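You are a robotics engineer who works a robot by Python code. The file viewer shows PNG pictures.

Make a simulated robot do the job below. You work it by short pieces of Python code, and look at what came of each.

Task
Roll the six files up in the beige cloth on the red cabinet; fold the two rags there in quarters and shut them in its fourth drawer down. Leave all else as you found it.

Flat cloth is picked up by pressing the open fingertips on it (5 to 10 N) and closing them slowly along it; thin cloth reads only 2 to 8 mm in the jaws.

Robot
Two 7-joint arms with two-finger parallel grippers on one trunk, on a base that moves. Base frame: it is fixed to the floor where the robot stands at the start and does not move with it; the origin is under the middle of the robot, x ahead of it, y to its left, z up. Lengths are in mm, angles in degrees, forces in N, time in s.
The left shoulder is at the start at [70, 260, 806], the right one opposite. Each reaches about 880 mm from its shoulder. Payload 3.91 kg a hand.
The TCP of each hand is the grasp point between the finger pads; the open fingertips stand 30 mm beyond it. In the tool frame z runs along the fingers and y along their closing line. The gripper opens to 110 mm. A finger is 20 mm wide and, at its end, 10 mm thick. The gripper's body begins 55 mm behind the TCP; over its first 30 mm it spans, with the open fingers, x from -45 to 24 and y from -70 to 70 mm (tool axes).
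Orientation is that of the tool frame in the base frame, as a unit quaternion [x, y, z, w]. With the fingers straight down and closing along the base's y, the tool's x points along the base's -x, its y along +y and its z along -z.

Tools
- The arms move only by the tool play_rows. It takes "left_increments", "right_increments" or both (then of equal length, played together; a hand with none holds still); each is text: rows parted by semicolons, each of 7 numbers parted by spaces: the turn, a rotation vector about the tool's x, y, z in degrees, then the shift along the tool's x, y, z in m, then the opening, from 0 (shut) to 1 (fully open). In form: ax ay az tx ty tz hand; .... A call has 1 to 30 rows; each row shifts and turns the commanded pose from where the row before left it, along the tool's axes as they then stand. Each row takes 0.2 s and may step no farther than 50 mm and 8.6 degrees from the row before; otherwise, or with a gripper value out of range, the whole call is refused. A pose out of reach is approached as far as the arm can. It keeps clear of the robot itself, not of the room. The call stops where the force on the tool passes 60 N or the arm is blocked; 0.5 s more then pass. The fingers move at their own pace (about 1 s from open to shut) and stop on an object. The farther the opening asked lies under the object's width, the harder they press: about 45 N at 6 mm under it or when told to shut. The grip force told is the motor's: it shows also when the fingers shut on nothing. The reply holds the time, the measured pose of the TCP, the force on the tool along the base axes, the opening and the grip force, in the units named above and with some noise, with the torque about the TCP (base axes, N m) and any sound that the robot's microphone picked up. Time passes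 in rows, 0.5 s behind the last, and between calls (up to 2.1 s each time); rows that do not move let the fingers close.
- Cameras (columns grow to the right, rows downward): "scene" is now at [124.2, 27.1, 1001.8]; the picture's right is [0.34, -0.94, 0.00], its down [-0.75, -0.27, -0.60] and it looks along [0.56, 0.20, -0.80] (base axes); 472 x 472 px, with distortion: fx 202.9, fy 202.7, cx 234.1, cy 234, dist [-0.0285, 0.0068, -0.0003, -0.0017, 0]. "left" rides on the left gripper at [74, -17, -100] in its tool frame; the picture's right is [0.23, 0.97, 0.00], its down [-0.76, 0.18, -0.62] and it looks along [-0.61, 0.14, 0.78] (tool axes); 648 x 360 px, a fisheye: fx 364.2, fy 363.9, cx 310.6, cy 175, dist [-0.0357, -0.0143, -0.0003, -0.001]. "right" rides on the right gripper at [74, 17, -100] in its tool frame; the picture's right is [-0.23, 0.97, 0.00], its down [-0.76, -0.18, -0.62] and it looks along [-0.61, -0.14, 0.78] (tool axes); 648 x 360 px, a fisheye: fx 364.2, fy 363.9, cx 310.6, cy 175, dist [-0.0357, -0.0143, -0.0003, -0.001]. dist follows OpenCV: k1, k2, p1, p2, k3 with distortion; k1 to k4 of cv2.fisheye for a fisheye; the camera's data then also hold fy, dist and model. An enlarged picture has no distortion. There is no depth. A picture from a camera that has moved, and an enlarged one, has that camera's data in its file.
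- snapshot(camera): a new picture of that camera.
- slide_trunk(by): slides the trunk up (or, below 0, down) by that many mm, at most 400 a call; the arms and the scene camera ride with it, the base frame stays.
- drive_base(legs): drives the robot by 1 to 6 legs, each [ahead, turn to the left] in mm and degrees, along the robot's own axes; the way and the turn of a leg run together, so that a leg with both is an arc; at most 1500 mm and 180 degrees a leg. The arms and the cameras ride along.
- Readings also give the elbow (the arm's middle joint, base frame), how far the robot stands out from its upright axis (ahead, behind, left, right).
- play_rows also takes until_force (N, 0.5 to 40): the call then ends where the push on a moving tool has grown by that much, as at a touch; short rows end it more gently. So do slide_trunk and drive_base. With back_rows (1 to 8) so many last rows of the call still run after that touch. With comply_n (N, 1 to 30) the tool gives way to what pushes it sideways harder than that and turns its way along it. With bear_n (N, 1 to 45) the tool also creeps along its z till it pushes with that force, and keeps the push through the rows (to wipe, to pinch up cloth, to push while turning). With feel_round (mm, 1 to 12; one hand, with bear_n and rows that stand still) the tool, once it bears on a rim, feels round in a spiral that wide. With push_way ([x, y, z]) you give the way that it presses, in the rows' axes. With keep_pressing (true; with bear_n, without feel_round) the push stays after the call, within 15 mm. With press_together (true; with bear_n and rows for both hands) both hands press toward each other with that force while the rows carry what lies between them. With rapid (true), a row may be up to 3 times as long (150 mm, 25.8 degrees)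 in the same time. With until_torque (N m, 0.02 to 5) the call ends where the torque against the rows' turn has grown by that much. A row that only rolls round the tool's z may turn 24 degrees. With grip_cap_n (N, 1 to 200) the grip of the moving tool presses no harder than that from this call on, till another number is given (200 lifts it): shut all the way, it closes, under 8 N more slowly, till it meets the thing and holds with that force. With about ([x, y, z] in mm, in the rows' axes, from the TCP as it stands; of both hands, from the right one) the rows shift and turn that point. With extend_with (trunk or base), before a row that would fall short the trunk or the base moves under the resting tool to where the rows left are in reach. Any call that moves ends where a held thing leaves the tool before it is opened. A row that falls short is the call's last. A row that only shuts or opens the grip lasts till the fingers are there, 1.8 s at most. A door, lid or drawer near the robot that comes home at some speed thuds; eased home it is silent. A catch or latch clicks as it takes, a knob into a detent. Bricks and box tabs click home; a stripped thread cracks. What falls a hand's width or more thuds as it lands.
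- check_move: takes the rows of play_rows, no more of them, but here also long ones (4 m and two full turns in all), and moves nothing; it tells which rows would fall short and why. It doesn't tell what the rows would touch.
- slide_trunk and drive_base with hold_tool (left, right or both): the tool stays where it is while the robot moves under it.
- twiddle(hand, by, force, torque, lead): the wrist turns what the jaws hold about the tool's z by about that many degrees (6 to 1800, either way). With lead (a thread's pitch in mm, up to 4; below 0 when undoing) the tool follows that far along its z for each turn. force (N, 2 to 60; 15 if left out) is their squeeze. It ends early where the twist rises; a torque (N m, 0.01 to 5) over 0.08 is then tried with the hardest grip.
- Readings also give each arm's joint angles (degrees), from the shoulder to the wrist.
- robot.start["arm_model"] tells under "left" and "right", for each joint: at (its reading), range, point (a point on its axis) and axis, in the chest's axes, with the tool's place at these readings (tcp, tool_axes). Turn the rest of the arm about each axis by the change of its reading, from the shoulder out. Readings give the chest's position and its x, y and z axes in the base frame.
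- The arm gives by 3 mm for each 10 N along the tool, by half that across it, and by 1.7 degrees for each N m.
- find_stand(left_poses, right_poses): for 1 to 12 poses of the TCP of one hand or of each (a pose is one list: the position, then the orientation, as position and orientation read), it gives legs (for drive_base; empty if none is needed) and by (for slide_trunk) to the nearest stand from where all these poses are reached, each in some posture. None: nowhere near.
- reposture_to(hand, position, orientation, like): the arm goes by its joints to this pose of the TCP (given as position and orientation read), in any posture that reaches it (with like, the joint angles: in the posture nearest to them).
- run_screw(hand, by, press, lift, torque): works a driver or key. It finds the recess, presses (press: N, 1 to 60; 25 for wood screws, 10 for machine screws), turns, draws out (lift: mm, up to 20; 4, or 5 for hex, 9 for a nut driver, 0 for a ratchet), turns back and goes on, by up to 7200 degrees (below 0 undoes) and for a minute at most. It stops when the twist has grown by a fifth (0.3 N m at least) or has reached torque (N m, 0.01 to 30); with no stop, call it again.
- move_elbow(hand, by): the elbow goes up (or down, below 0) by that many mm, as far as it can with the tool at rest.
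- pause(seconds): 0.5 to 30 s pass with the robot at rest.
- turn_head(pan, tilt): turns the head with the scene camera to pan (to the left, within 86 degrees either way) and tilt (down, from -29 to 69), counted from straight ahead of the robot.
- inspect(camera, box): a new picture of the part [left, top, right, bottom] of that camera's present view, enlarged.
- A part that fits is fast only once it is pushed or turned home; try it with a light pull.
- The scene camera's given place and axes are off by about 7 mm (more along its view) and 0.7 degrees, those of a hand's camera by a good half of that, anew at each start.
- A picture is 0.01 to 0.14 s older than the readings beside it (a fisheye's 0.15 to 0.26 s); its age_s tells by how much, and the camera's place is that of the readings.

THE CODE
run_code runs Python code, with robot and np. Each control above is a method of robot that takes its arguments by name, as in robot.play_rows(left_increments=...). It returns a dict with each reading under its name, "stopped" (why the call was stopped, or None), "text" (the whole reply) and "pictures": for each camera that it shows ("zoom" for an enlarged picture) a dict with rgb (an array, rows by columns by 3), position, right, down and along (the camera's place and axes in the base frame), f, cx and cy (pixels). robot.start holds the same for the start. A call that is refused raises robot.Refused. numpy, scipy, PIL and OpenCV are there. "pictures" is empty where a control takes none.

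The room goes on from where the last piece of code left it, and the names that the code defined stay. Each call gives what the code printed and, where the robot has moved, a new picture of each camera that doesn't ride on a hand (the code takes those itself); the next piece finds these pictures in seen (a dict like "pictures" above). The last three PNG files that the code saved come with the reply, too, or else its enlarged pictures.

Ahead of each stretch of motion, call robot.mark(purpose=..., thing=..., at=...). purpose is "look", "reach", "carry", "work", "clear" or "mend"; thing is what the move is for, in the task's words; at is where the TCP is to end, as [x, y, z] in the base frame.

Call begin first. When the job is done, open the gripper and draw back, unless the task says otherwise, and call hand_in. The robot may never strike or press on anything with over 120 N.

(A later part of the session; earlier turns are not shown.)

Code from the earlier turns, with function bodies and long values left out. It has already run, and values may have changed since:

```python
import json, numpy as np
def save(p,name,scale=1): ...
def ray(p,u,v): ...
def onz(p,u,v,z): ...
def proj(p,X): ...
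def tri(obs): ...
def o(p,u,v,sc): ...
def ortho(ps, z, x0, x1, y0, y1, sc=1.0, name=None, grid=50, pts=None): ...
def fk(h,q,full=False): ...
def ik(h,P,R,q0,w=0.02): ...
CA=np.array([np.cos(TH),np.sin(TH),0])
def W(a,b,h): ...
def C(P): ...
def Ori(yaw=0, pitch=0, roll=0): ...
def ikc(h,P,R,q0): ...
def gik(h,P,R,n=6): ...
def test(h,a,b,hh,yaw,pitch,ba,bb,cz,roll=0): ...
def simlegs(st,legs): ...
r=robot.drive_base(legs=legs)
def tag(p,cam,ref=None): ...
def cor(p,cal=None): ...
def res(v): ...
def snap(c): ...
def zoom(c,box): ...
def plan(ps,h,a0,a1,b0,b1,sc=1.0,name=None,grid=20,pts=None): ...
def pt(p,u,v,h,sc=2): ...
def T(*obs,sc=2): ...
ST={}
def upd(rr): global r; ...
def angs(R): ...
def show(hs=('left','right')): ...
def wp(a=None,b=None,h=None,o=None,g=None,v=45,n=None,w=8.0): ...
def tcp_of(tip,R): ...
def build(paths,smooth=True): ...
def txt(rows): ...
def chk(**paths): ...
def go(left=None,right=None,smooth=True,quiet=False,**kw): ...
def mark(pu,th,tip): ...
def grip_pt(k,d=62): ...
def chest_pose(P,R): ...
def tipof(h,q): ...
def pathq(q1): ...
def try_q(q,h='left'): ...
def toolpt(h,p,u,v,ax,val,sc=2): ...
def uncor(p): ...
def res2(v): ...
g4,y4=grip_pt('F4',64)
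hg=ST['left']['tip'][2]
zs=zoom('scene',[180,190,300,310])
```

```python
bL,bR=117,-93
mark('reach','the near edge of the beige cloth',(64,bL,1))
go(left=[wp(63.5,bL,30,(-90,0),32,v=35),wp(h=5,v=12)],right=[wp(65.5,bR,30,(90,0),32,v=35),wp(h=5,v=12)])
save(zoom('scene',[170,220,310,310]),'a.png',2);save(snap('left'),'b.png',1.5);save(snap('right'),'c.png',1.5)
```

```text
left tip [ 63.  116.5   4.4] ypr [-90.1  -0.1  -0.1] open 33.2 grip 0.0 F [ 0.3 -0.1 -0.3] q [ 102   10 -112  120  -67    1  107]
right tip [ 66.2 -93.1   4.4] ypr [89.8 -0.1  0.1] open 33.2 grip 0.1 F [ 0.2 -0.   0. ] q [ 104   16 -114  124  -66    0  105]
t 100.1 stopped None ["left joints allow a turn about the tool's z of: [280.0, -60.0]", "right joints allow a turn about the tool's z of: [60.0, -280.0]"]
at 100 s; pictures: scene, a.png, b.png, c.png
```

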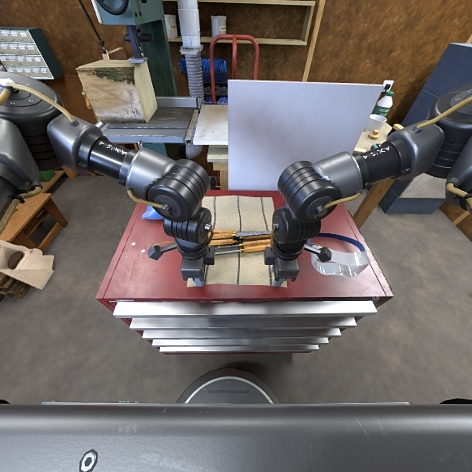

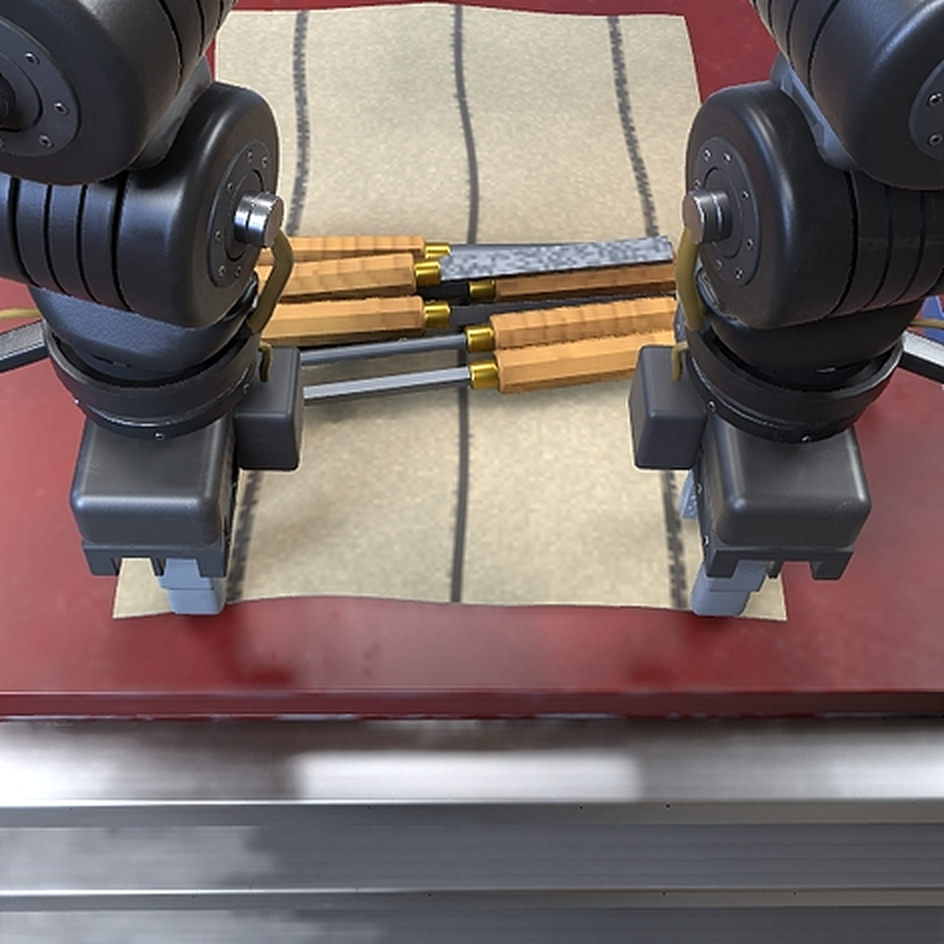

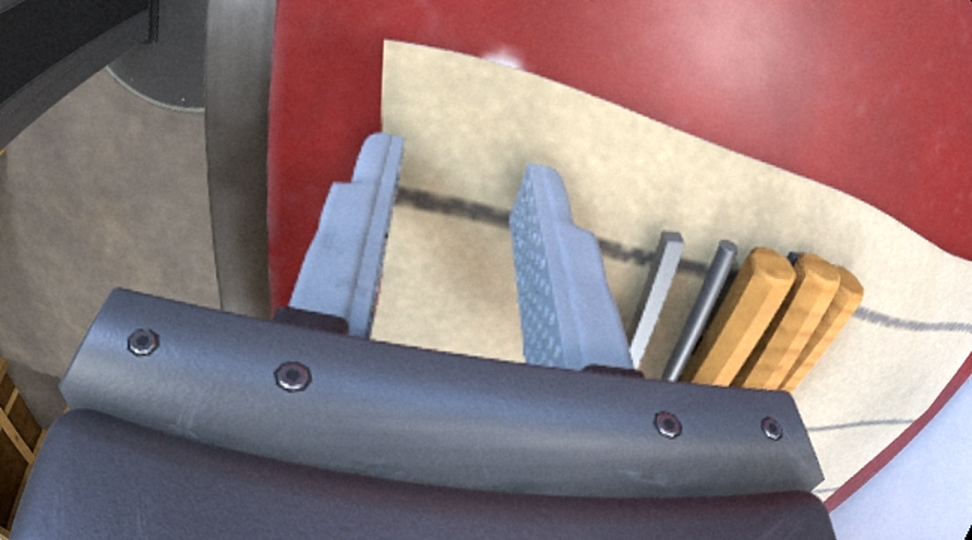

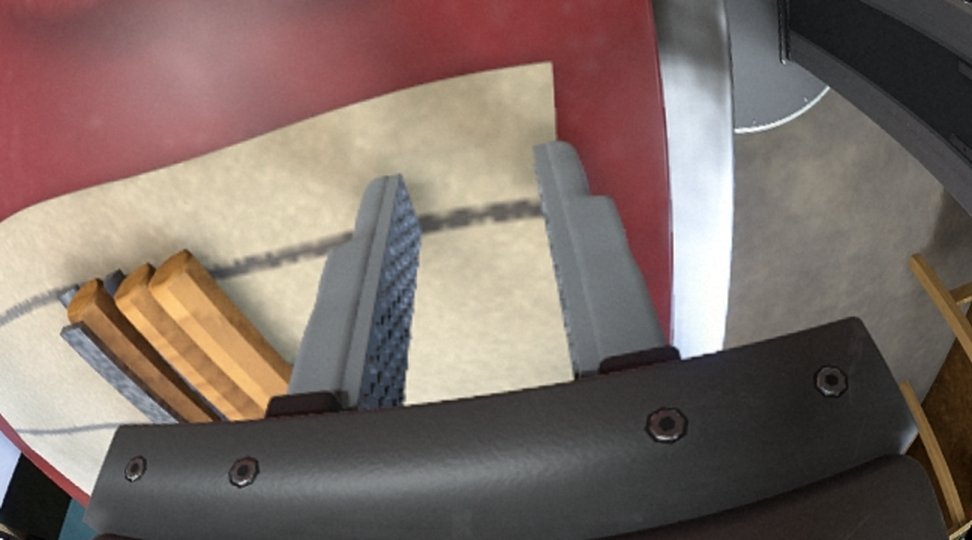

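```python
mark('work','pinch the near edge of the beige cloth',(65,bL,1))
go(left=[wp(65,bL,1.5,n=1)],right=[wp(67.5,bR,1.5,n=1)],quiet=True)
go(left=[wp(n=3),wp(g=0,n=9),wp(n=2)],right=[wp(n=3),wp(g=0,n=9),wp(n=2)],bear_n=7)
save(zoom('scene',[170,220,310,310]),'a.png',2);save(snap('left'),'b.png',1.5);save(snap('right'),'c.png',1.5)
```

```text
left tip [ 65.3 116.4   1.9] ypr [-89.9   0.2  -0. ] open 7.8 grip 12.4 F [ 1.1 -1.9  8.2] q [ 102   10 -112  119  -68    1  107]
right tip [ 67.1 -92.6   1.8] ypr [90.1  0.3  0.1] open 2.2 grip 45.0 F [0.5 2.2 4.1] q [ 103   16 -114  123  -66    0  105]
t 107.1 stopped None ["left joints allow a turn about the tool's z of: [280.0, -60.0]", "right joints allow a turn about the tool's z of: [60.0, -280.0]"]
at 107 s; pictures: scene, a.png, b.png, c.png
```

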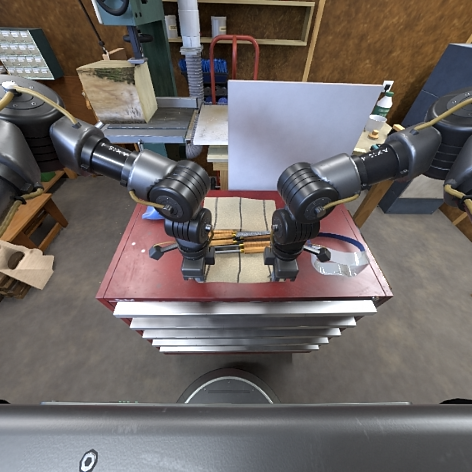

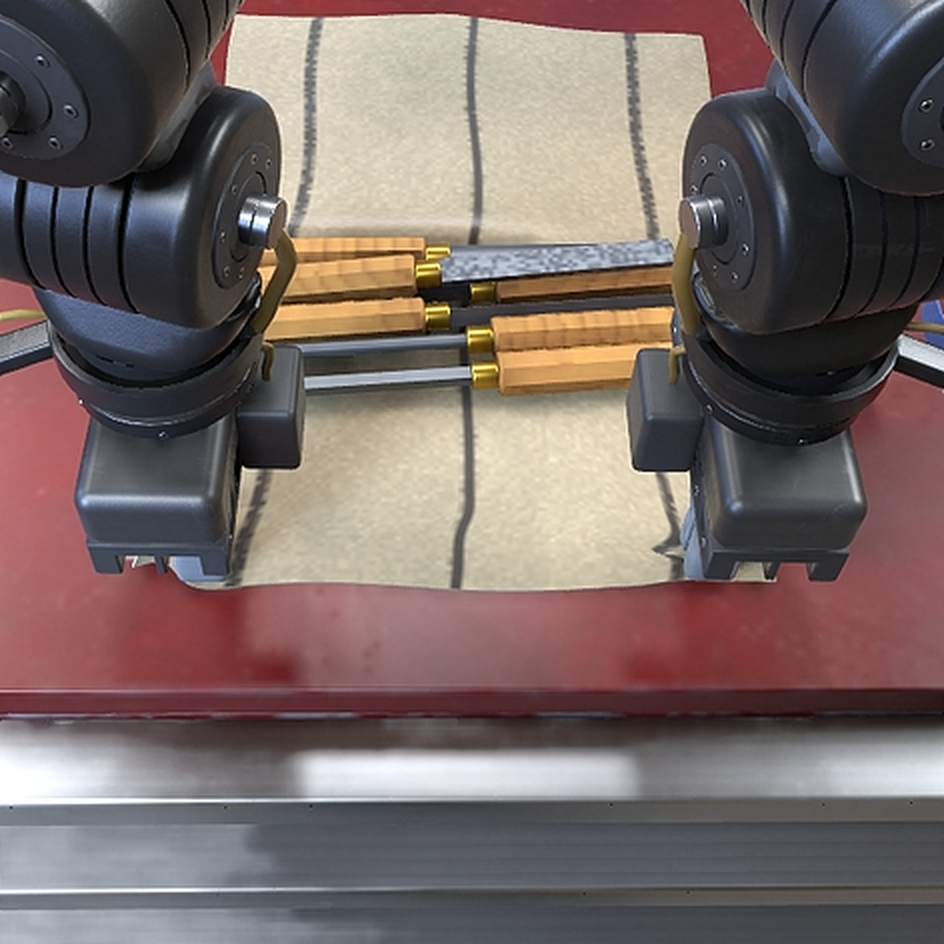

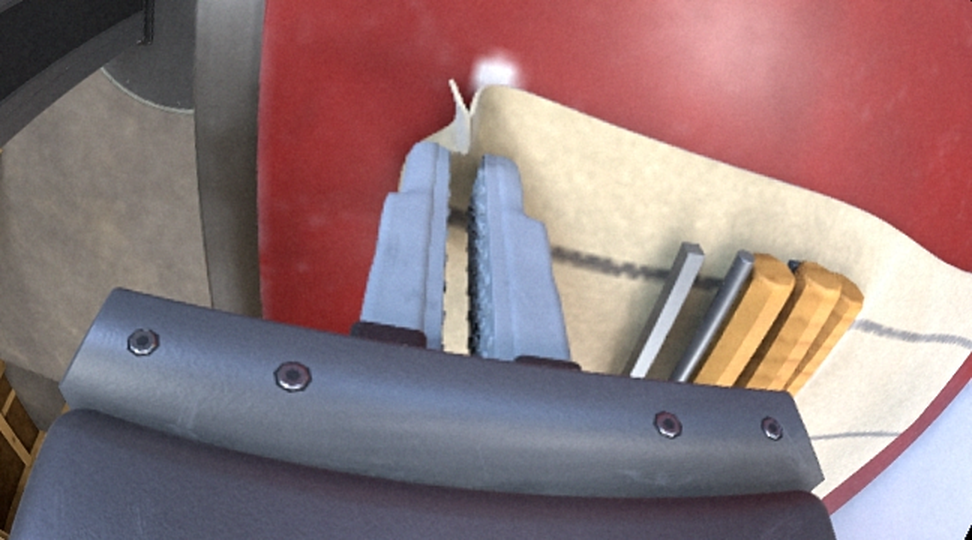

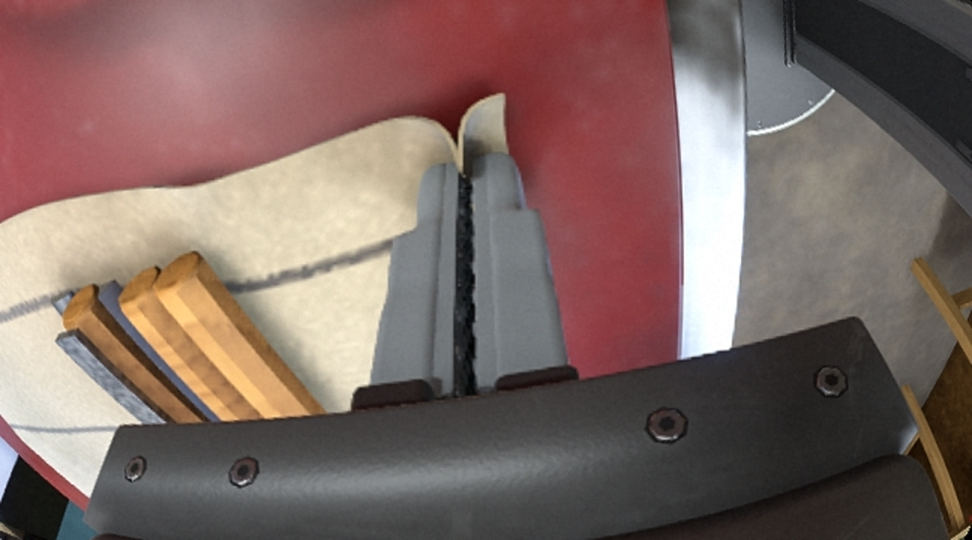

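```python
save(zoom('left',[230,30,390,190]),'a.png',1.5);save(zoom('right',[230,30,390,190]),'b.png',1.5)
rr=robot.snapshot(camera='scene');print(rr['text'][:700])
```

```text
taken
at 107 s; pictures: a.png, b.png
```

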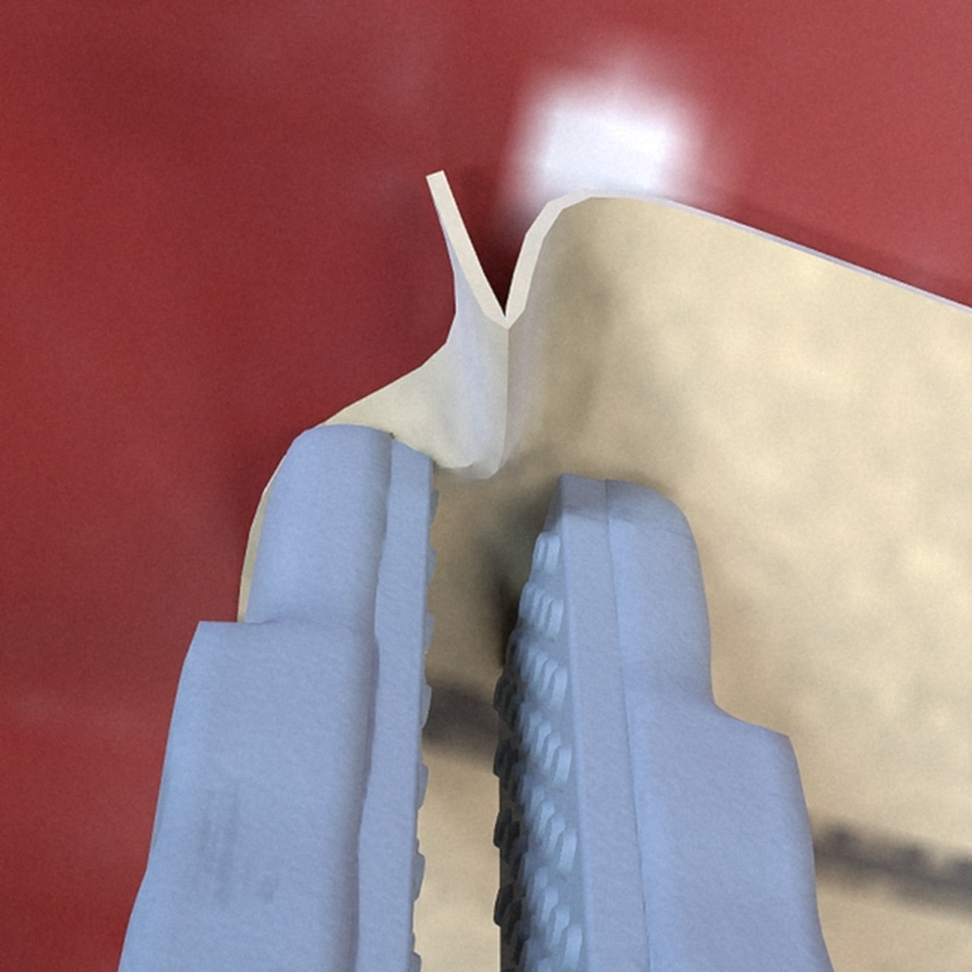

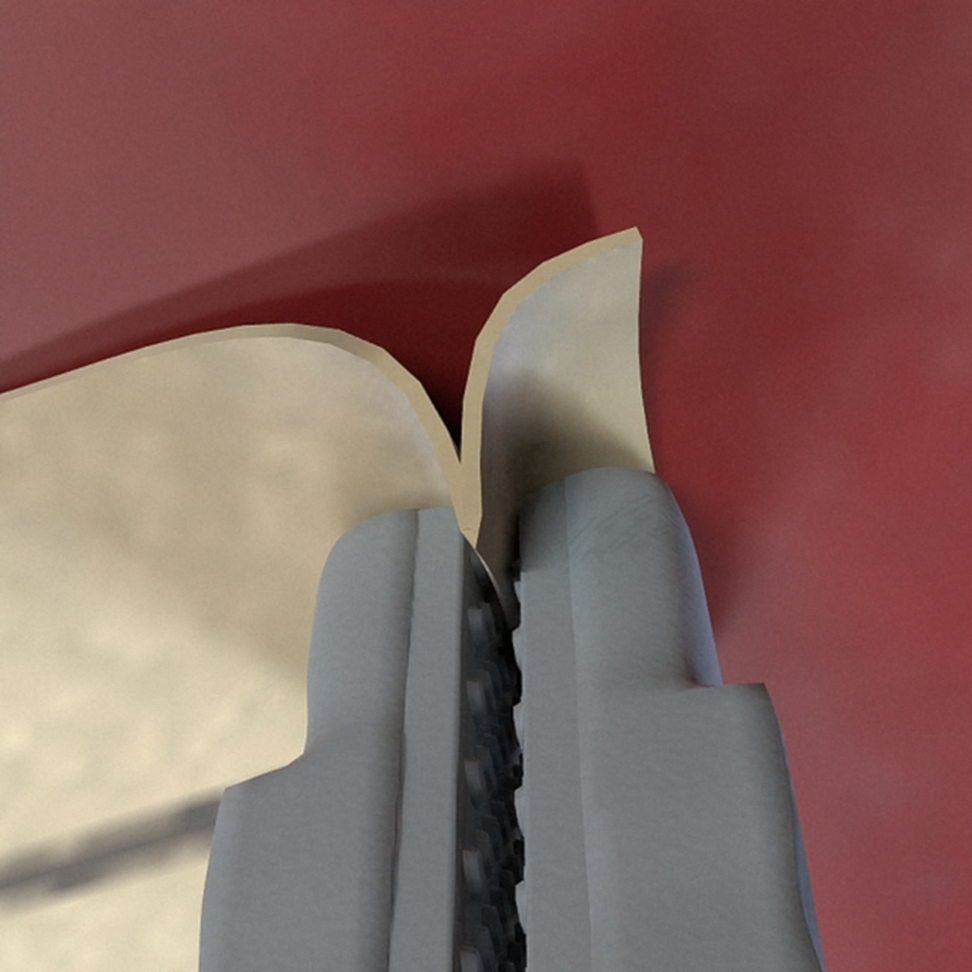

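```python
mark('mend','pinch the near edge of the beige cloth',(74,112,1))
go(left=[wp(h=7,g=12,n=1),wp(76,112,9,g=44,n=2),wp(n=1)])
save(zoom('left',[210,20,430,240]),'a.png',1.5);plan([snap('left')],1.3,20,160,40,170,5,'b.png',grid=10)
```

```text
left tip [ 76.6 112.9   6.2] ypr [-89.9   0.2   0.1] open 43.6 grip 0.2 F [ 0.3 -0.1 -0.2] q [ 102   10 -111  117  -68    2  105]
t 108.6 stopped None ["left joints allow a turn about the tool's z of: [280.0, -70.0]"]
at 109 s; pictures: scene, a.png, b.png
```

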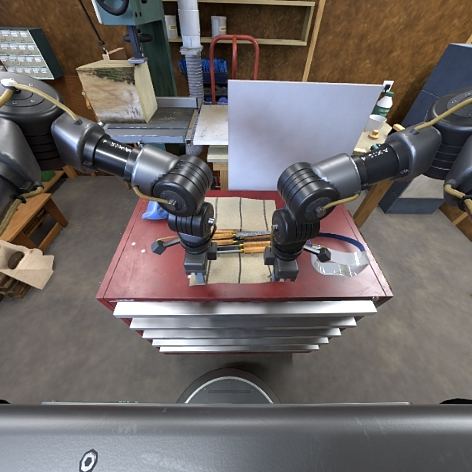

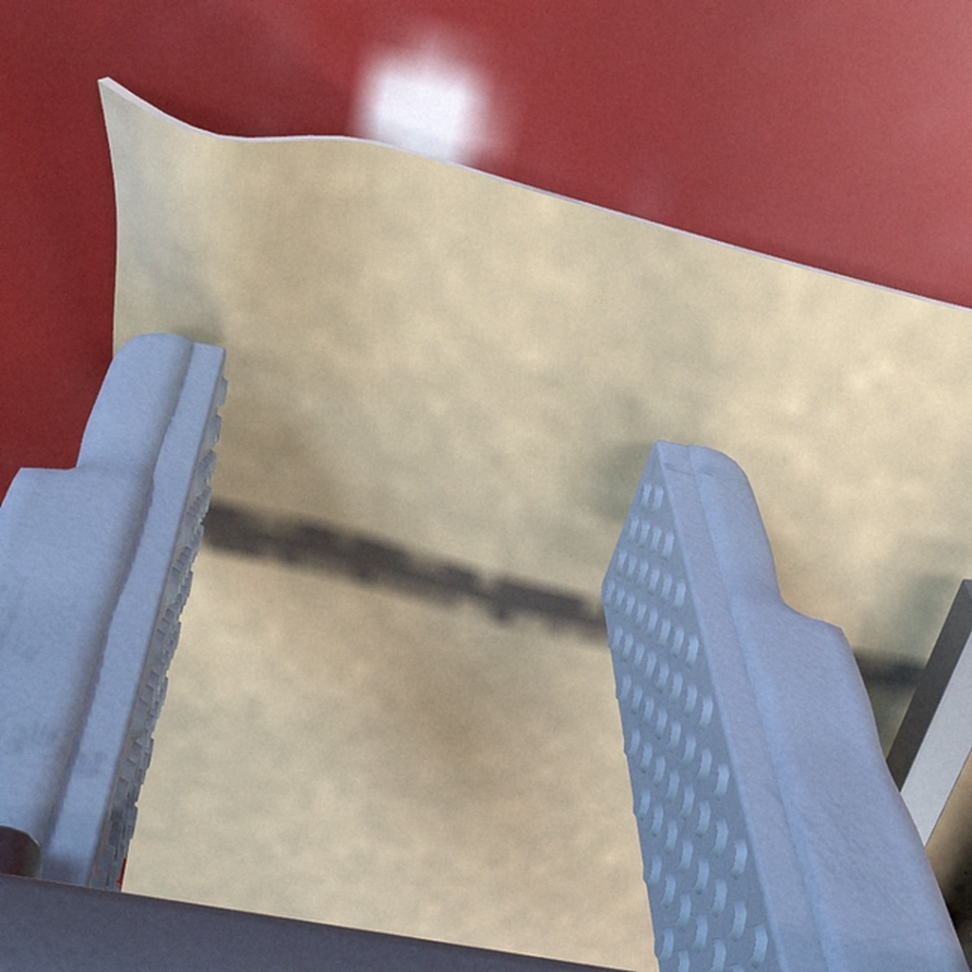

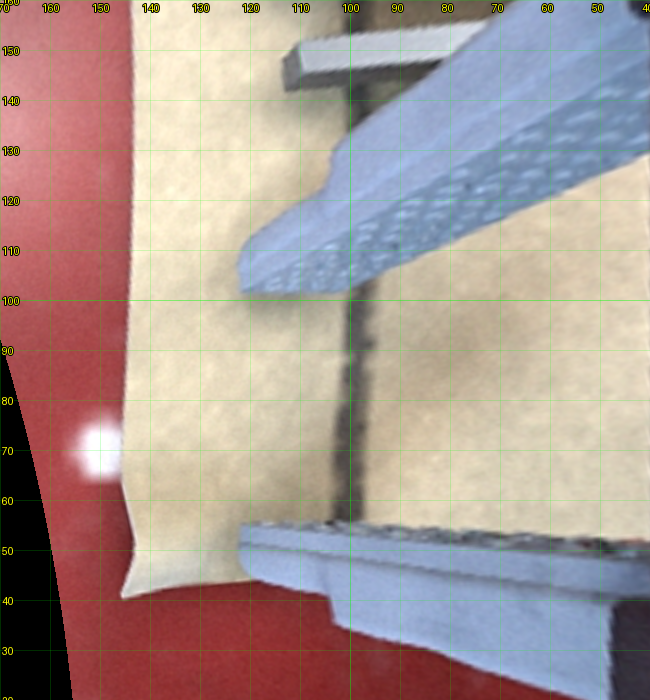

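```python
go(left=[wp(74.5,112,2,g=43,n=1)],quiet=True)
go(left=[wp(n=2),wp(g=0,n=10),wp(n=2)],bear_n=6)
save(zoom('left',[210,20,430,240]),'a.png',1.5)
```

```text
left tip [ 74.8 110.8   2.1] ypr [-89.9   0.5  -0. ] open 3.6 grip 44.7 F [ 0.  -1.6  8.2] q [ 102   10 -111  117  -68    1  105]
t 114.7 stopped None ["left joints allow a turn about the tool's z of: [280.0, -70.0]"]
at 115 s; pictures: scene, a.png
```

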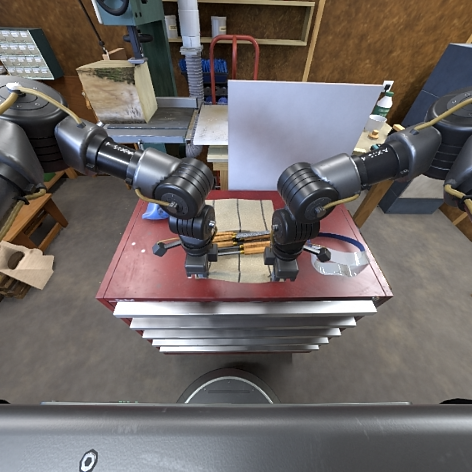

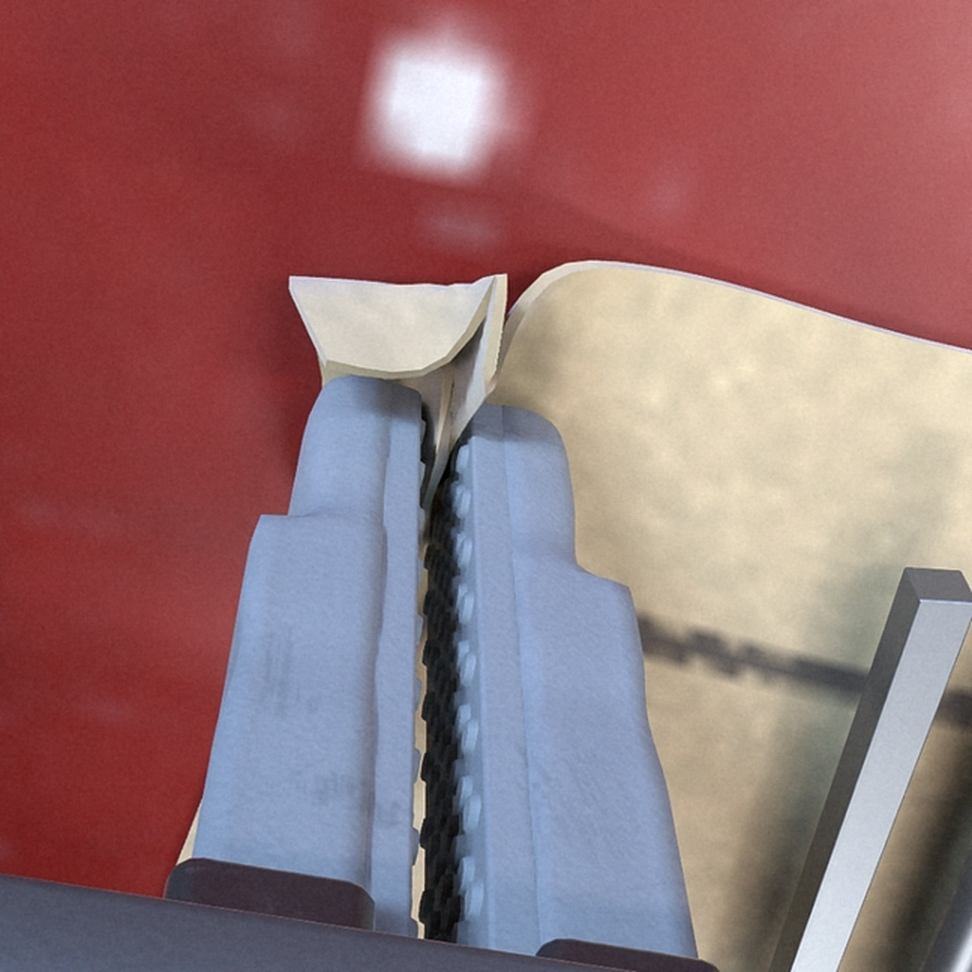

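```python
zs0=zoom('scene',[180,185,300,305]);plan([zs0],11,0,440,-150,180,2,'a.png',grid=20)
mark('work','draw the beige cloth with the files nearer',(25,112,25))
go(left=[wp(66,112,14,(-90,0),v=6),wp(25,112,25,v=10)],right=[wp(59,-93,14,(90,0),v=6),wp(20,-93,25,v=10)])
zs=zoom('scene',[175,190,305,320]);save(zs,'b.png',2);plan([zs],11,0,440,-150,180,2,'c.png',grid=20)
```

```text
left tip [ 25.5 112.1  23.2] ypr [-89.9  -0.3   0.3] open 2.6 grip 44.8 F [ 0.5 -0.8 -0.4] q [ 104    9 -108  128  -69    2  117]
right tip [ 20.1 -93.1  23.2] ypr [90.1 -0.2  0.1] open 2.2 grip 44.9 F [ 0.5  0.6 -0.1] q [ 106   15 -111  134  -67    0  116]
t 116.7 stopped None ["left joints allow a turn about the tool's z of: [290.0, -50.0]", "right joints allow a turn about the tool's z of: [50.0, -280.0]"]
at 117 s; pictures: scene, a.png, b.png, c.png
```

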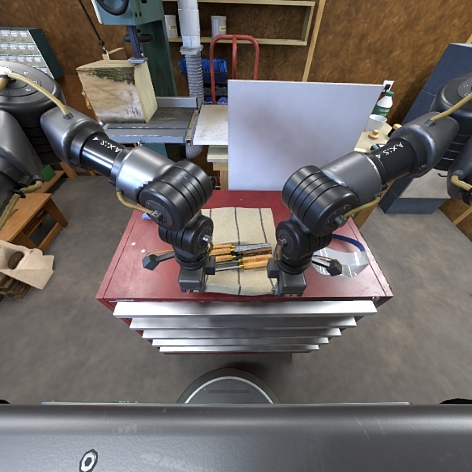

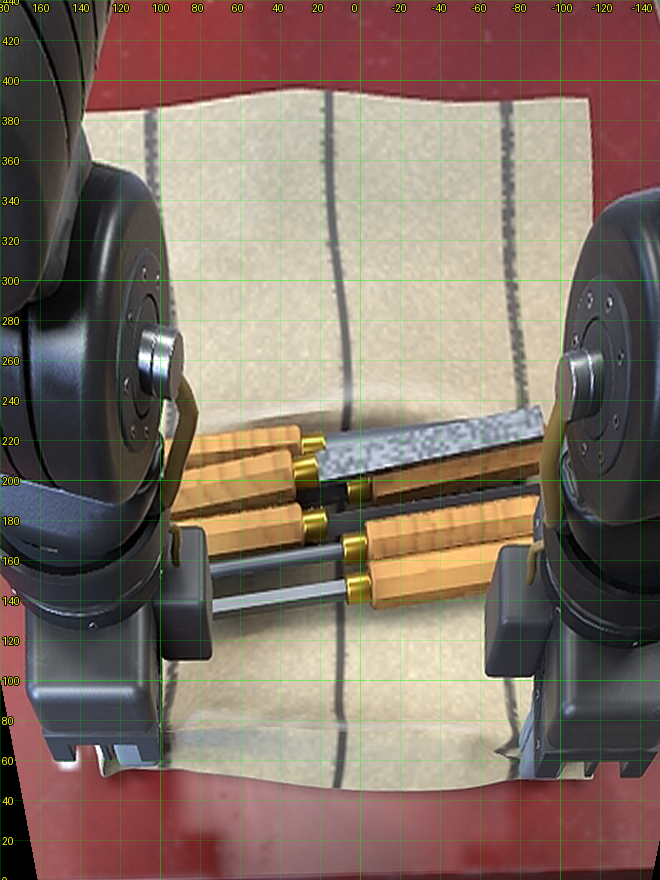

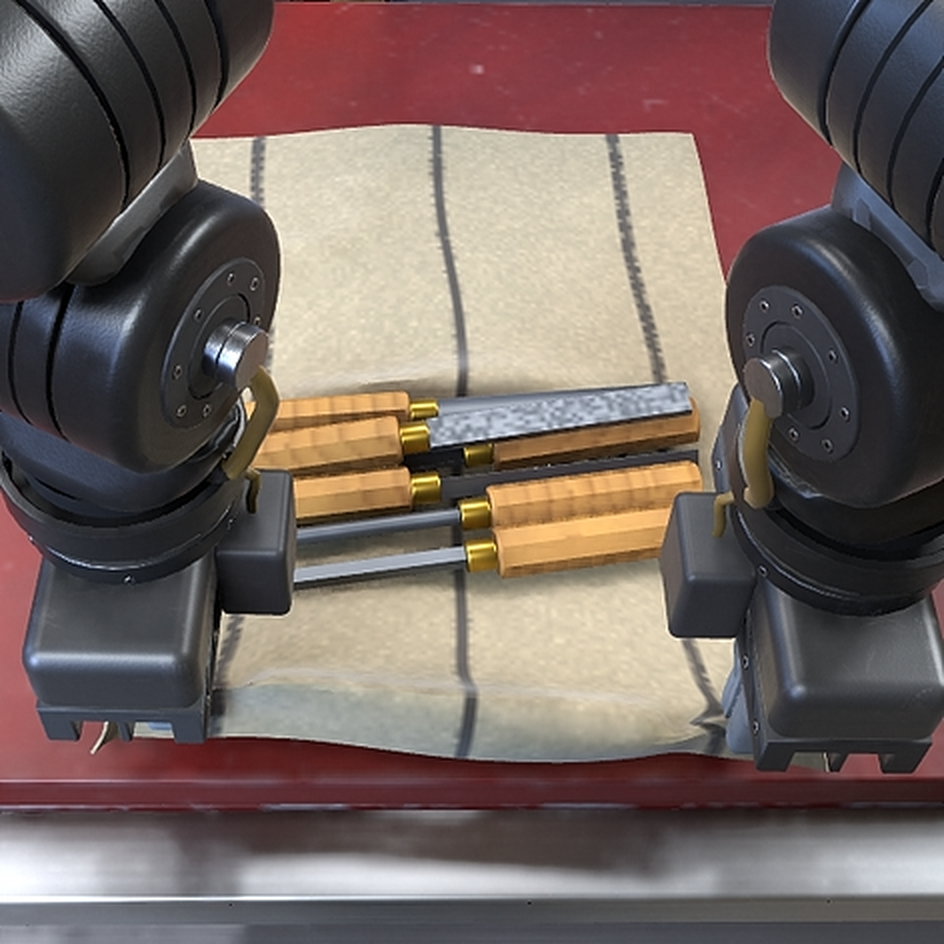

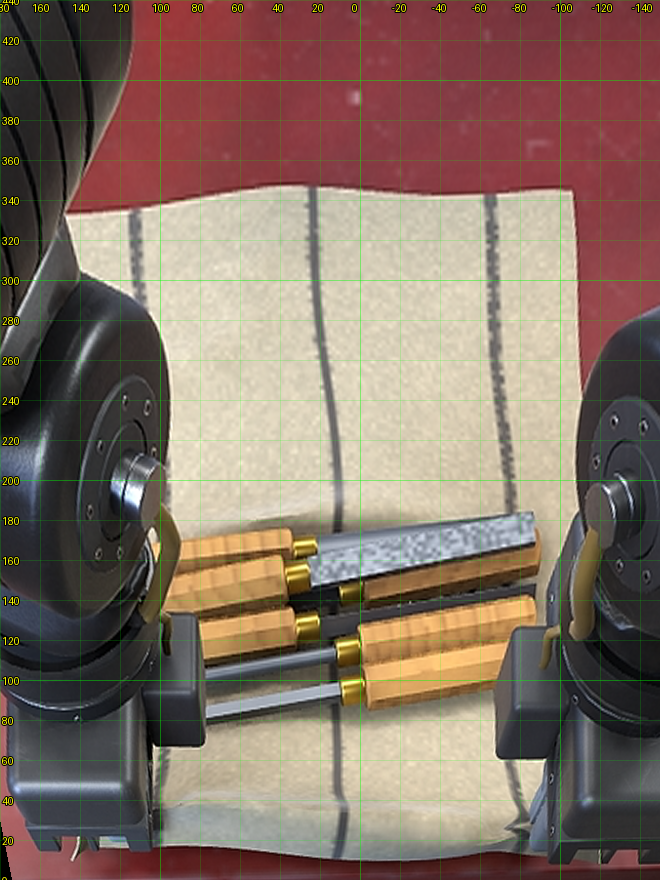

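```python
PL=[wp(58,111,55,(-90,0),v=12),wp(100,111,70,(-90,-8),v=12),wp(145,111,68,(-90,-18),v=12),wp(185,111,56,(-90,-30),v=10)]
PR=[wp(55,-93,55,(90,0),v=12),wp(98,-93,70,(90,-8),v=12),wp(143,-93,68,(90,-18),v=12),wp(183,-93,56,(90,-30),v=10)]
chk(left=PL+[wp(208,111,27,(-90,-40))],right=PR+[wp(205,-93,27,(90,-40))])
```

```text
{'left': 21, 'right': 21}
left hand would fall short: row 20, 21 (row 20: joint 3 at its end (1 is at the shoulder); short by 17.0 mm and 4.0 degrees; the last pose is in reach with the trunk moved by 100.0 mm; with extend_with the robot looks for a place from which the rows are in reach)
right hand would fall short: row 20, 21 (row 20: joint 3 at its end (1 is at the shoulder); short by 12.0 mm and 3.0 degrees; the last pose is in reach with the trunk moved by 100.0 mm; with extend_with the robot looks for a place from which the rows are in reach)
at 117 s; pictures: scene
```

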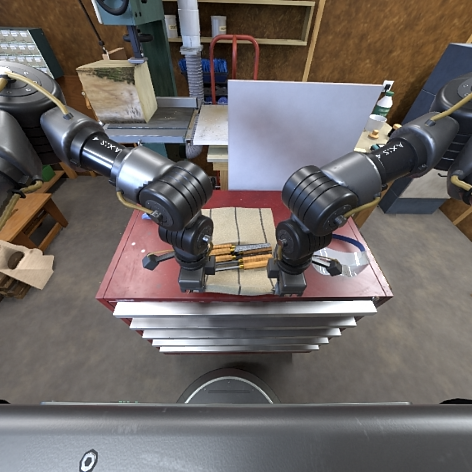

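```python
def reach(h,tip,ori,dz=0,q=None,da=0):
    R=Ori(*ori) if len(np.shape(ori))==1 else ori;P,Rr_=chest_pose(tcp_of(tip,R)-[0,0,dz]-da*CA,R)
    qq,e=ik(h,P,Rr_,r[h+'_joint angles'] if q is None else q,w=0.005);return qq,e
for dz in (0,100):
  for a in (80,120,160,200,240):
    print(dz,a,[(p,int(reach('left',(a,90,20),(-90,p),dz)[1])) for p in (45,30,-20,-30,-40,-50,-60,-70)])
chk(left=PL+[wp(208,111,27,(-90,-30))],right=PR+[wp(205,-93,27,(90,-30))])
```

```text
0 80 [(45, 16), (30, 0), (-20, 0), (-30, 0), (-40, 0), (-50, 0), (-60, 16), (-70, 32)]
0 120 [(45, 0), (30, 0), (-20, 0), (-30, 0), (-40, 0), (-50, 14), (-60, 34), (-70, 11)]
0 160 [(45, 0), (30, 0), (-20, 0), (-30, 0), (-40, 11), (-50, 33), (-60, 53), (-70, 32)]
0 200 [(45, 0), (30, 0), (-20, 0), (-30, 7), (-40, 30), (-50, 52), (-60, 38), (-70, 55)]
0 240 [(45, 0), (30, 0), (-20, 2), (-30, 26), (-40, 49), (-50, 71), (-60, 62), (-70, 79)]
100 80 [(45, 18), (30, 0), (-20, 0), (-30, 0), (-40, 0), (-50, 5), (-60, 28), (-70, 49)]
100 120 [(45, 1), (30, 0), (-20, 0), (-30, 0), (-40, 0), (-50, 23), (-60, 46), (-70, 66)]
100 160 [(45, 0), (30, 0), (-20, 0), (-30, 0), (-40, 18), (-50, 42), (-60, 64), (-70, 55)]
100 200 [(45, 0), (30, 0), (-20, 0), (-30, 13), (-40, 37), (-50, 61), (-60, 83), (-70, 78)]
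100 240 [(45, 0), (30, 0), (-20, 8), (-30, 32), (-40, 56), (-50, 80), (-60, 102), (-70, 103)]
{'left': 20, 'right': 20}
left hand would fall short: row 20 (row 20: joint 3 at its end (1 is at the shoulder); short by 26.0 mm and 0.0 degrees; the last pose is in reach with the trunk moved by 100.0 mm; with extend_with the robot looks for a place from which the rows are in reach)
right hand would fall short: row 20 (row 20: joint 3 at its end (1 is at the shoulder); short by 8.0 mm and 0.0 degrees; the last pose is in reach with the trunk moved by 150.0 mm; with extend_with the robot looks for a place from which the rows are in reach)
at 117 s; pictures: scene
```

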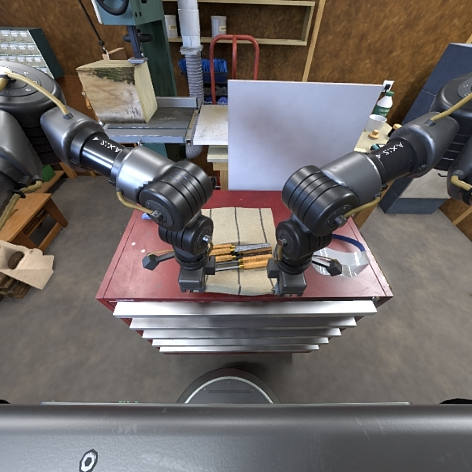

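```python
mark('work','turn the near end of the beige cloth over the files',(190,111,52))
PL=[wp(58,111,55,(-90,0),v=12),wp(100,111,70,(-90,-5),v=12),wp(145,111,68,(-90,-11),v=12),wp(188,111,53,(-90,-17),v=10)]
PR=[wp(55,-93,55,(90,0),v=12),wp(98,-93,70,(90,-5),v=12),wp(143,-93,68,(90,-11),v=12),wp(186,-93,53,(90,-17),v=10)]
go(left=PL,right=PR)
save(zoom('scene',[175,180,305,310]),'a.png',2);save(snap('left'),'b.png',1.5);save(snap('right'),'c.png',1.5)
```

```text
left tip [188.4 110.9  52.5] ypr [-90.1 -17.1  -0.1] open 2.6 grip 45.4 F [ 0.  -0.5 -0.5] q [ 107    0 -124   72  -69   42   69]
right tip [186.3 -93.5  52.8] ypr [ 89.8 -16.8   0.1] open 2.0 grip 45.1 F [-0.5  0.3  0. ] q [ 107    8 -121   78  -72   38   67]
t 120.8 stopped None ["left joints allow a turn about the tool's z of: [260.0, -110.0]", "right joints allow a turn about the tool's z of: [110.0, -250.0]"]
at 121 s; pictures: scene, a.png, b.png, c.png
```

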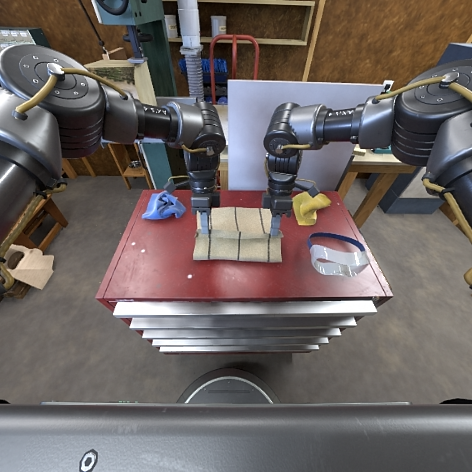

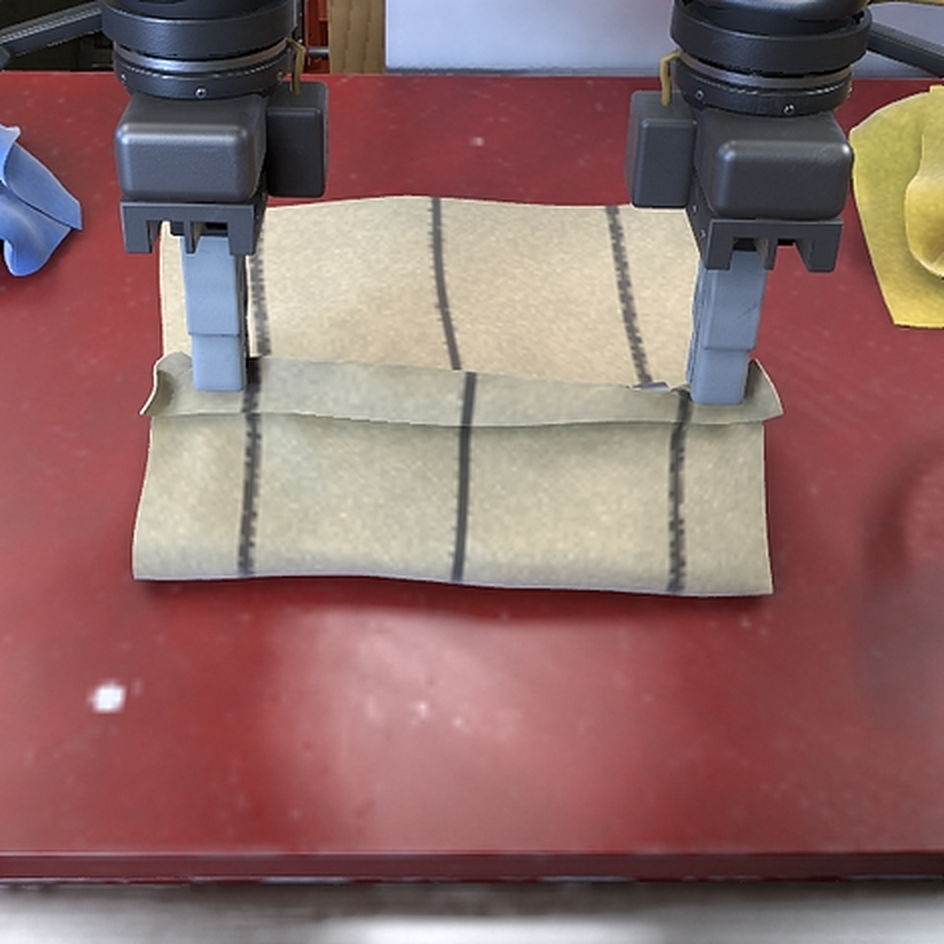

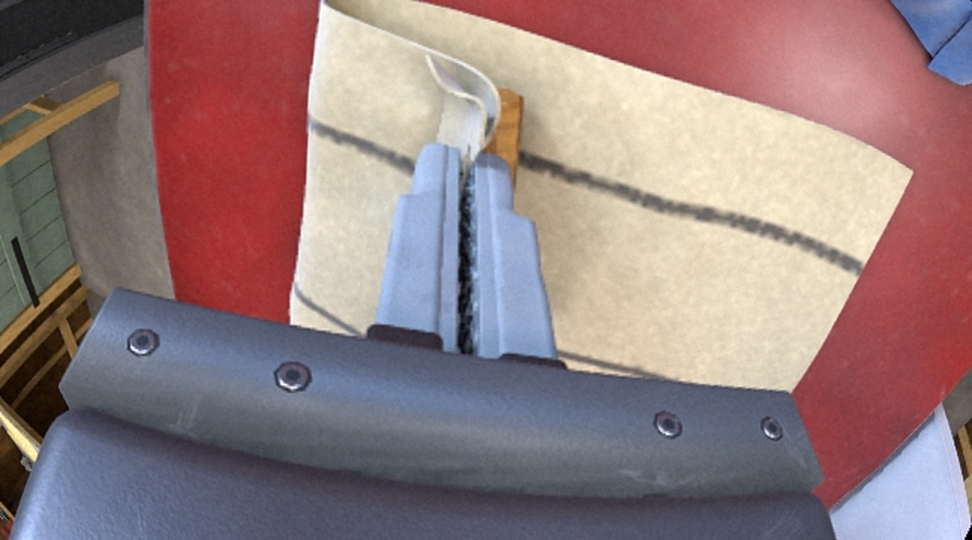

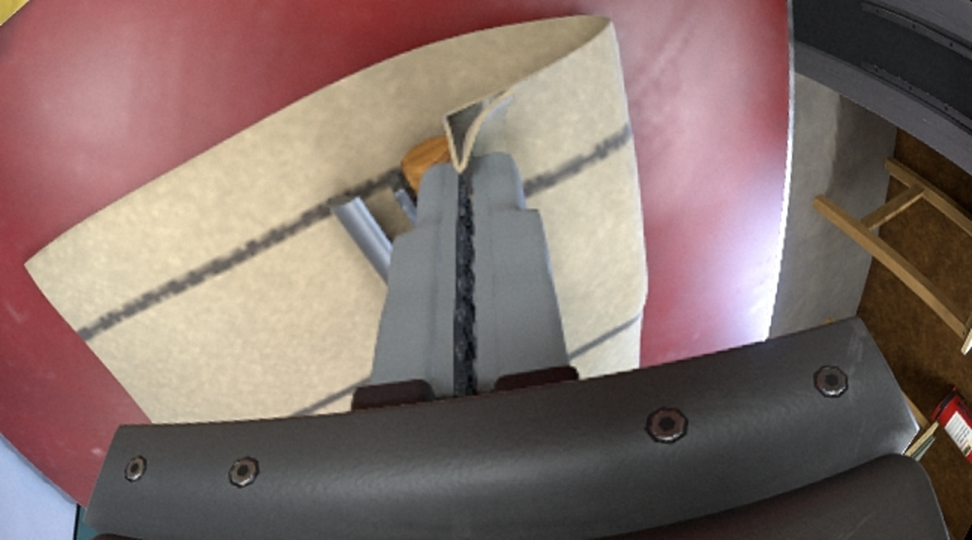

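```python
L5=snap('left');R5=snap('right');zs=zoom('scene',[175,180,305,310])
plan([L5],11,80,380,40,180,3,'a.png',grid=20);plan([R5],11,80,380,-150,-10,3,'b.png',grid=20);plan([zs],11,60,380,-150,180,2.5,'c.png',grid=20)
```

```text
at 121 s; pictures: a.png, b.png, c.png
```

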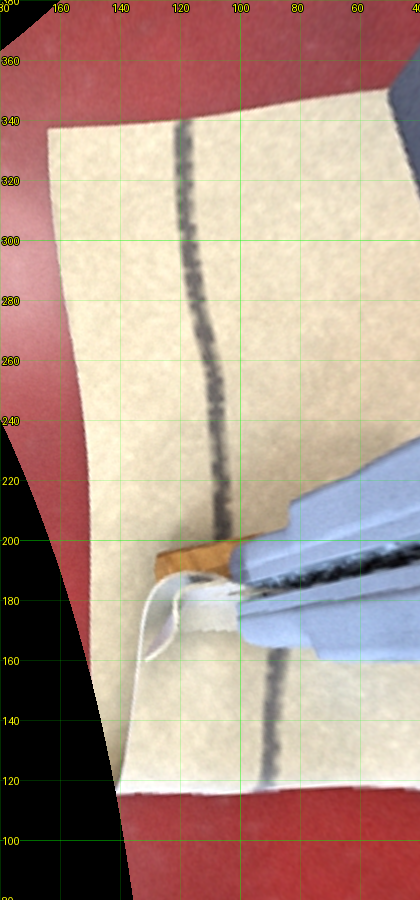

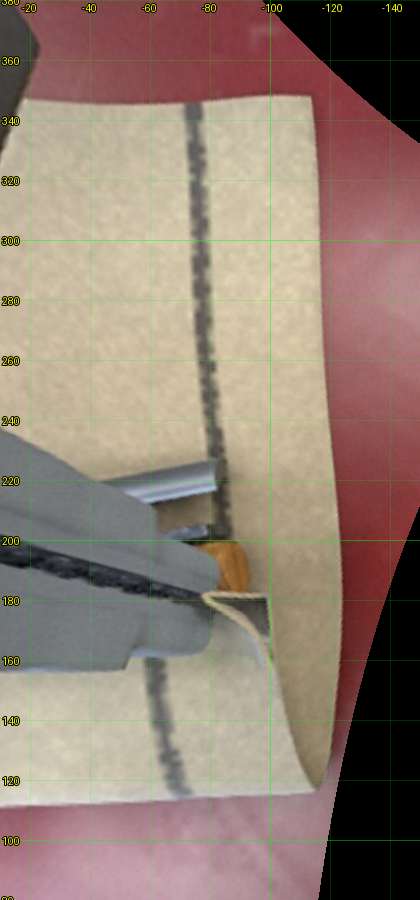

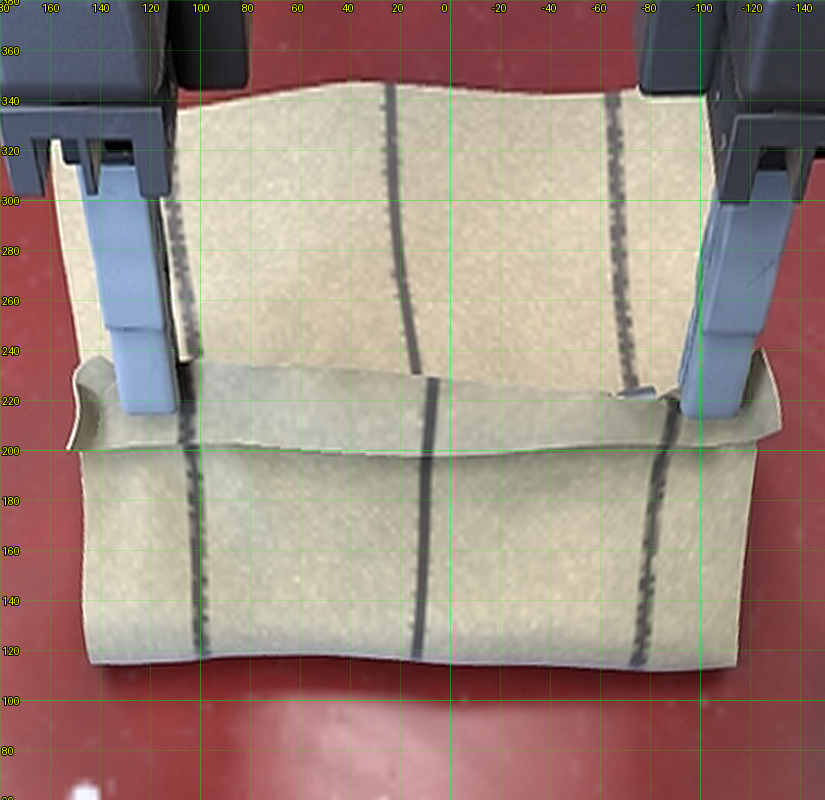

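```python
mark('clear','the near end of the beige cloth',(230,115,85))
go(left=[wp(189,111,44,v=6),wp(g=34,n=3),wp(197,111,62,g=44,v=8),wp(235,118,85,(-90,0),44,v=20)],right=[wp(190,-93,44,v=6),wp(g=34,n=3),wp(198,-93,62,g=44,v=8),wp(240,-88,85,(90,0),44,v=20)])
zs=zoom('scene',[175,180,305,310]);save(zs,'a.png',2);save(snap('left'),'b.png',1.5);save(snap('right'),'c.png',1.5)
```

```text
left tip [233.8 118.7  84.7] ypr [-90.1   0.    0.2] open 44.0 grip 0.0 F [ 0.3 -0.2 -0.4] q [ 112    5 -119   81  -66   25   75]
right tip [240.2 -88.3  84.7] ypr [89.8 -0.3 -0.1] open 44.0 grip 0.1 F [0.  0.  0.1] q [ 111    9 -119   82  -68   25   73]
t 124.7 stopped None ["left joints allow a turn about the tool's z of: [260.0, -100.0]", "right joints allow a turn about the tool's z of: [100.0, -260.0]"]
at 125 s; pictures: scene, a.png, b.png, c.png
```

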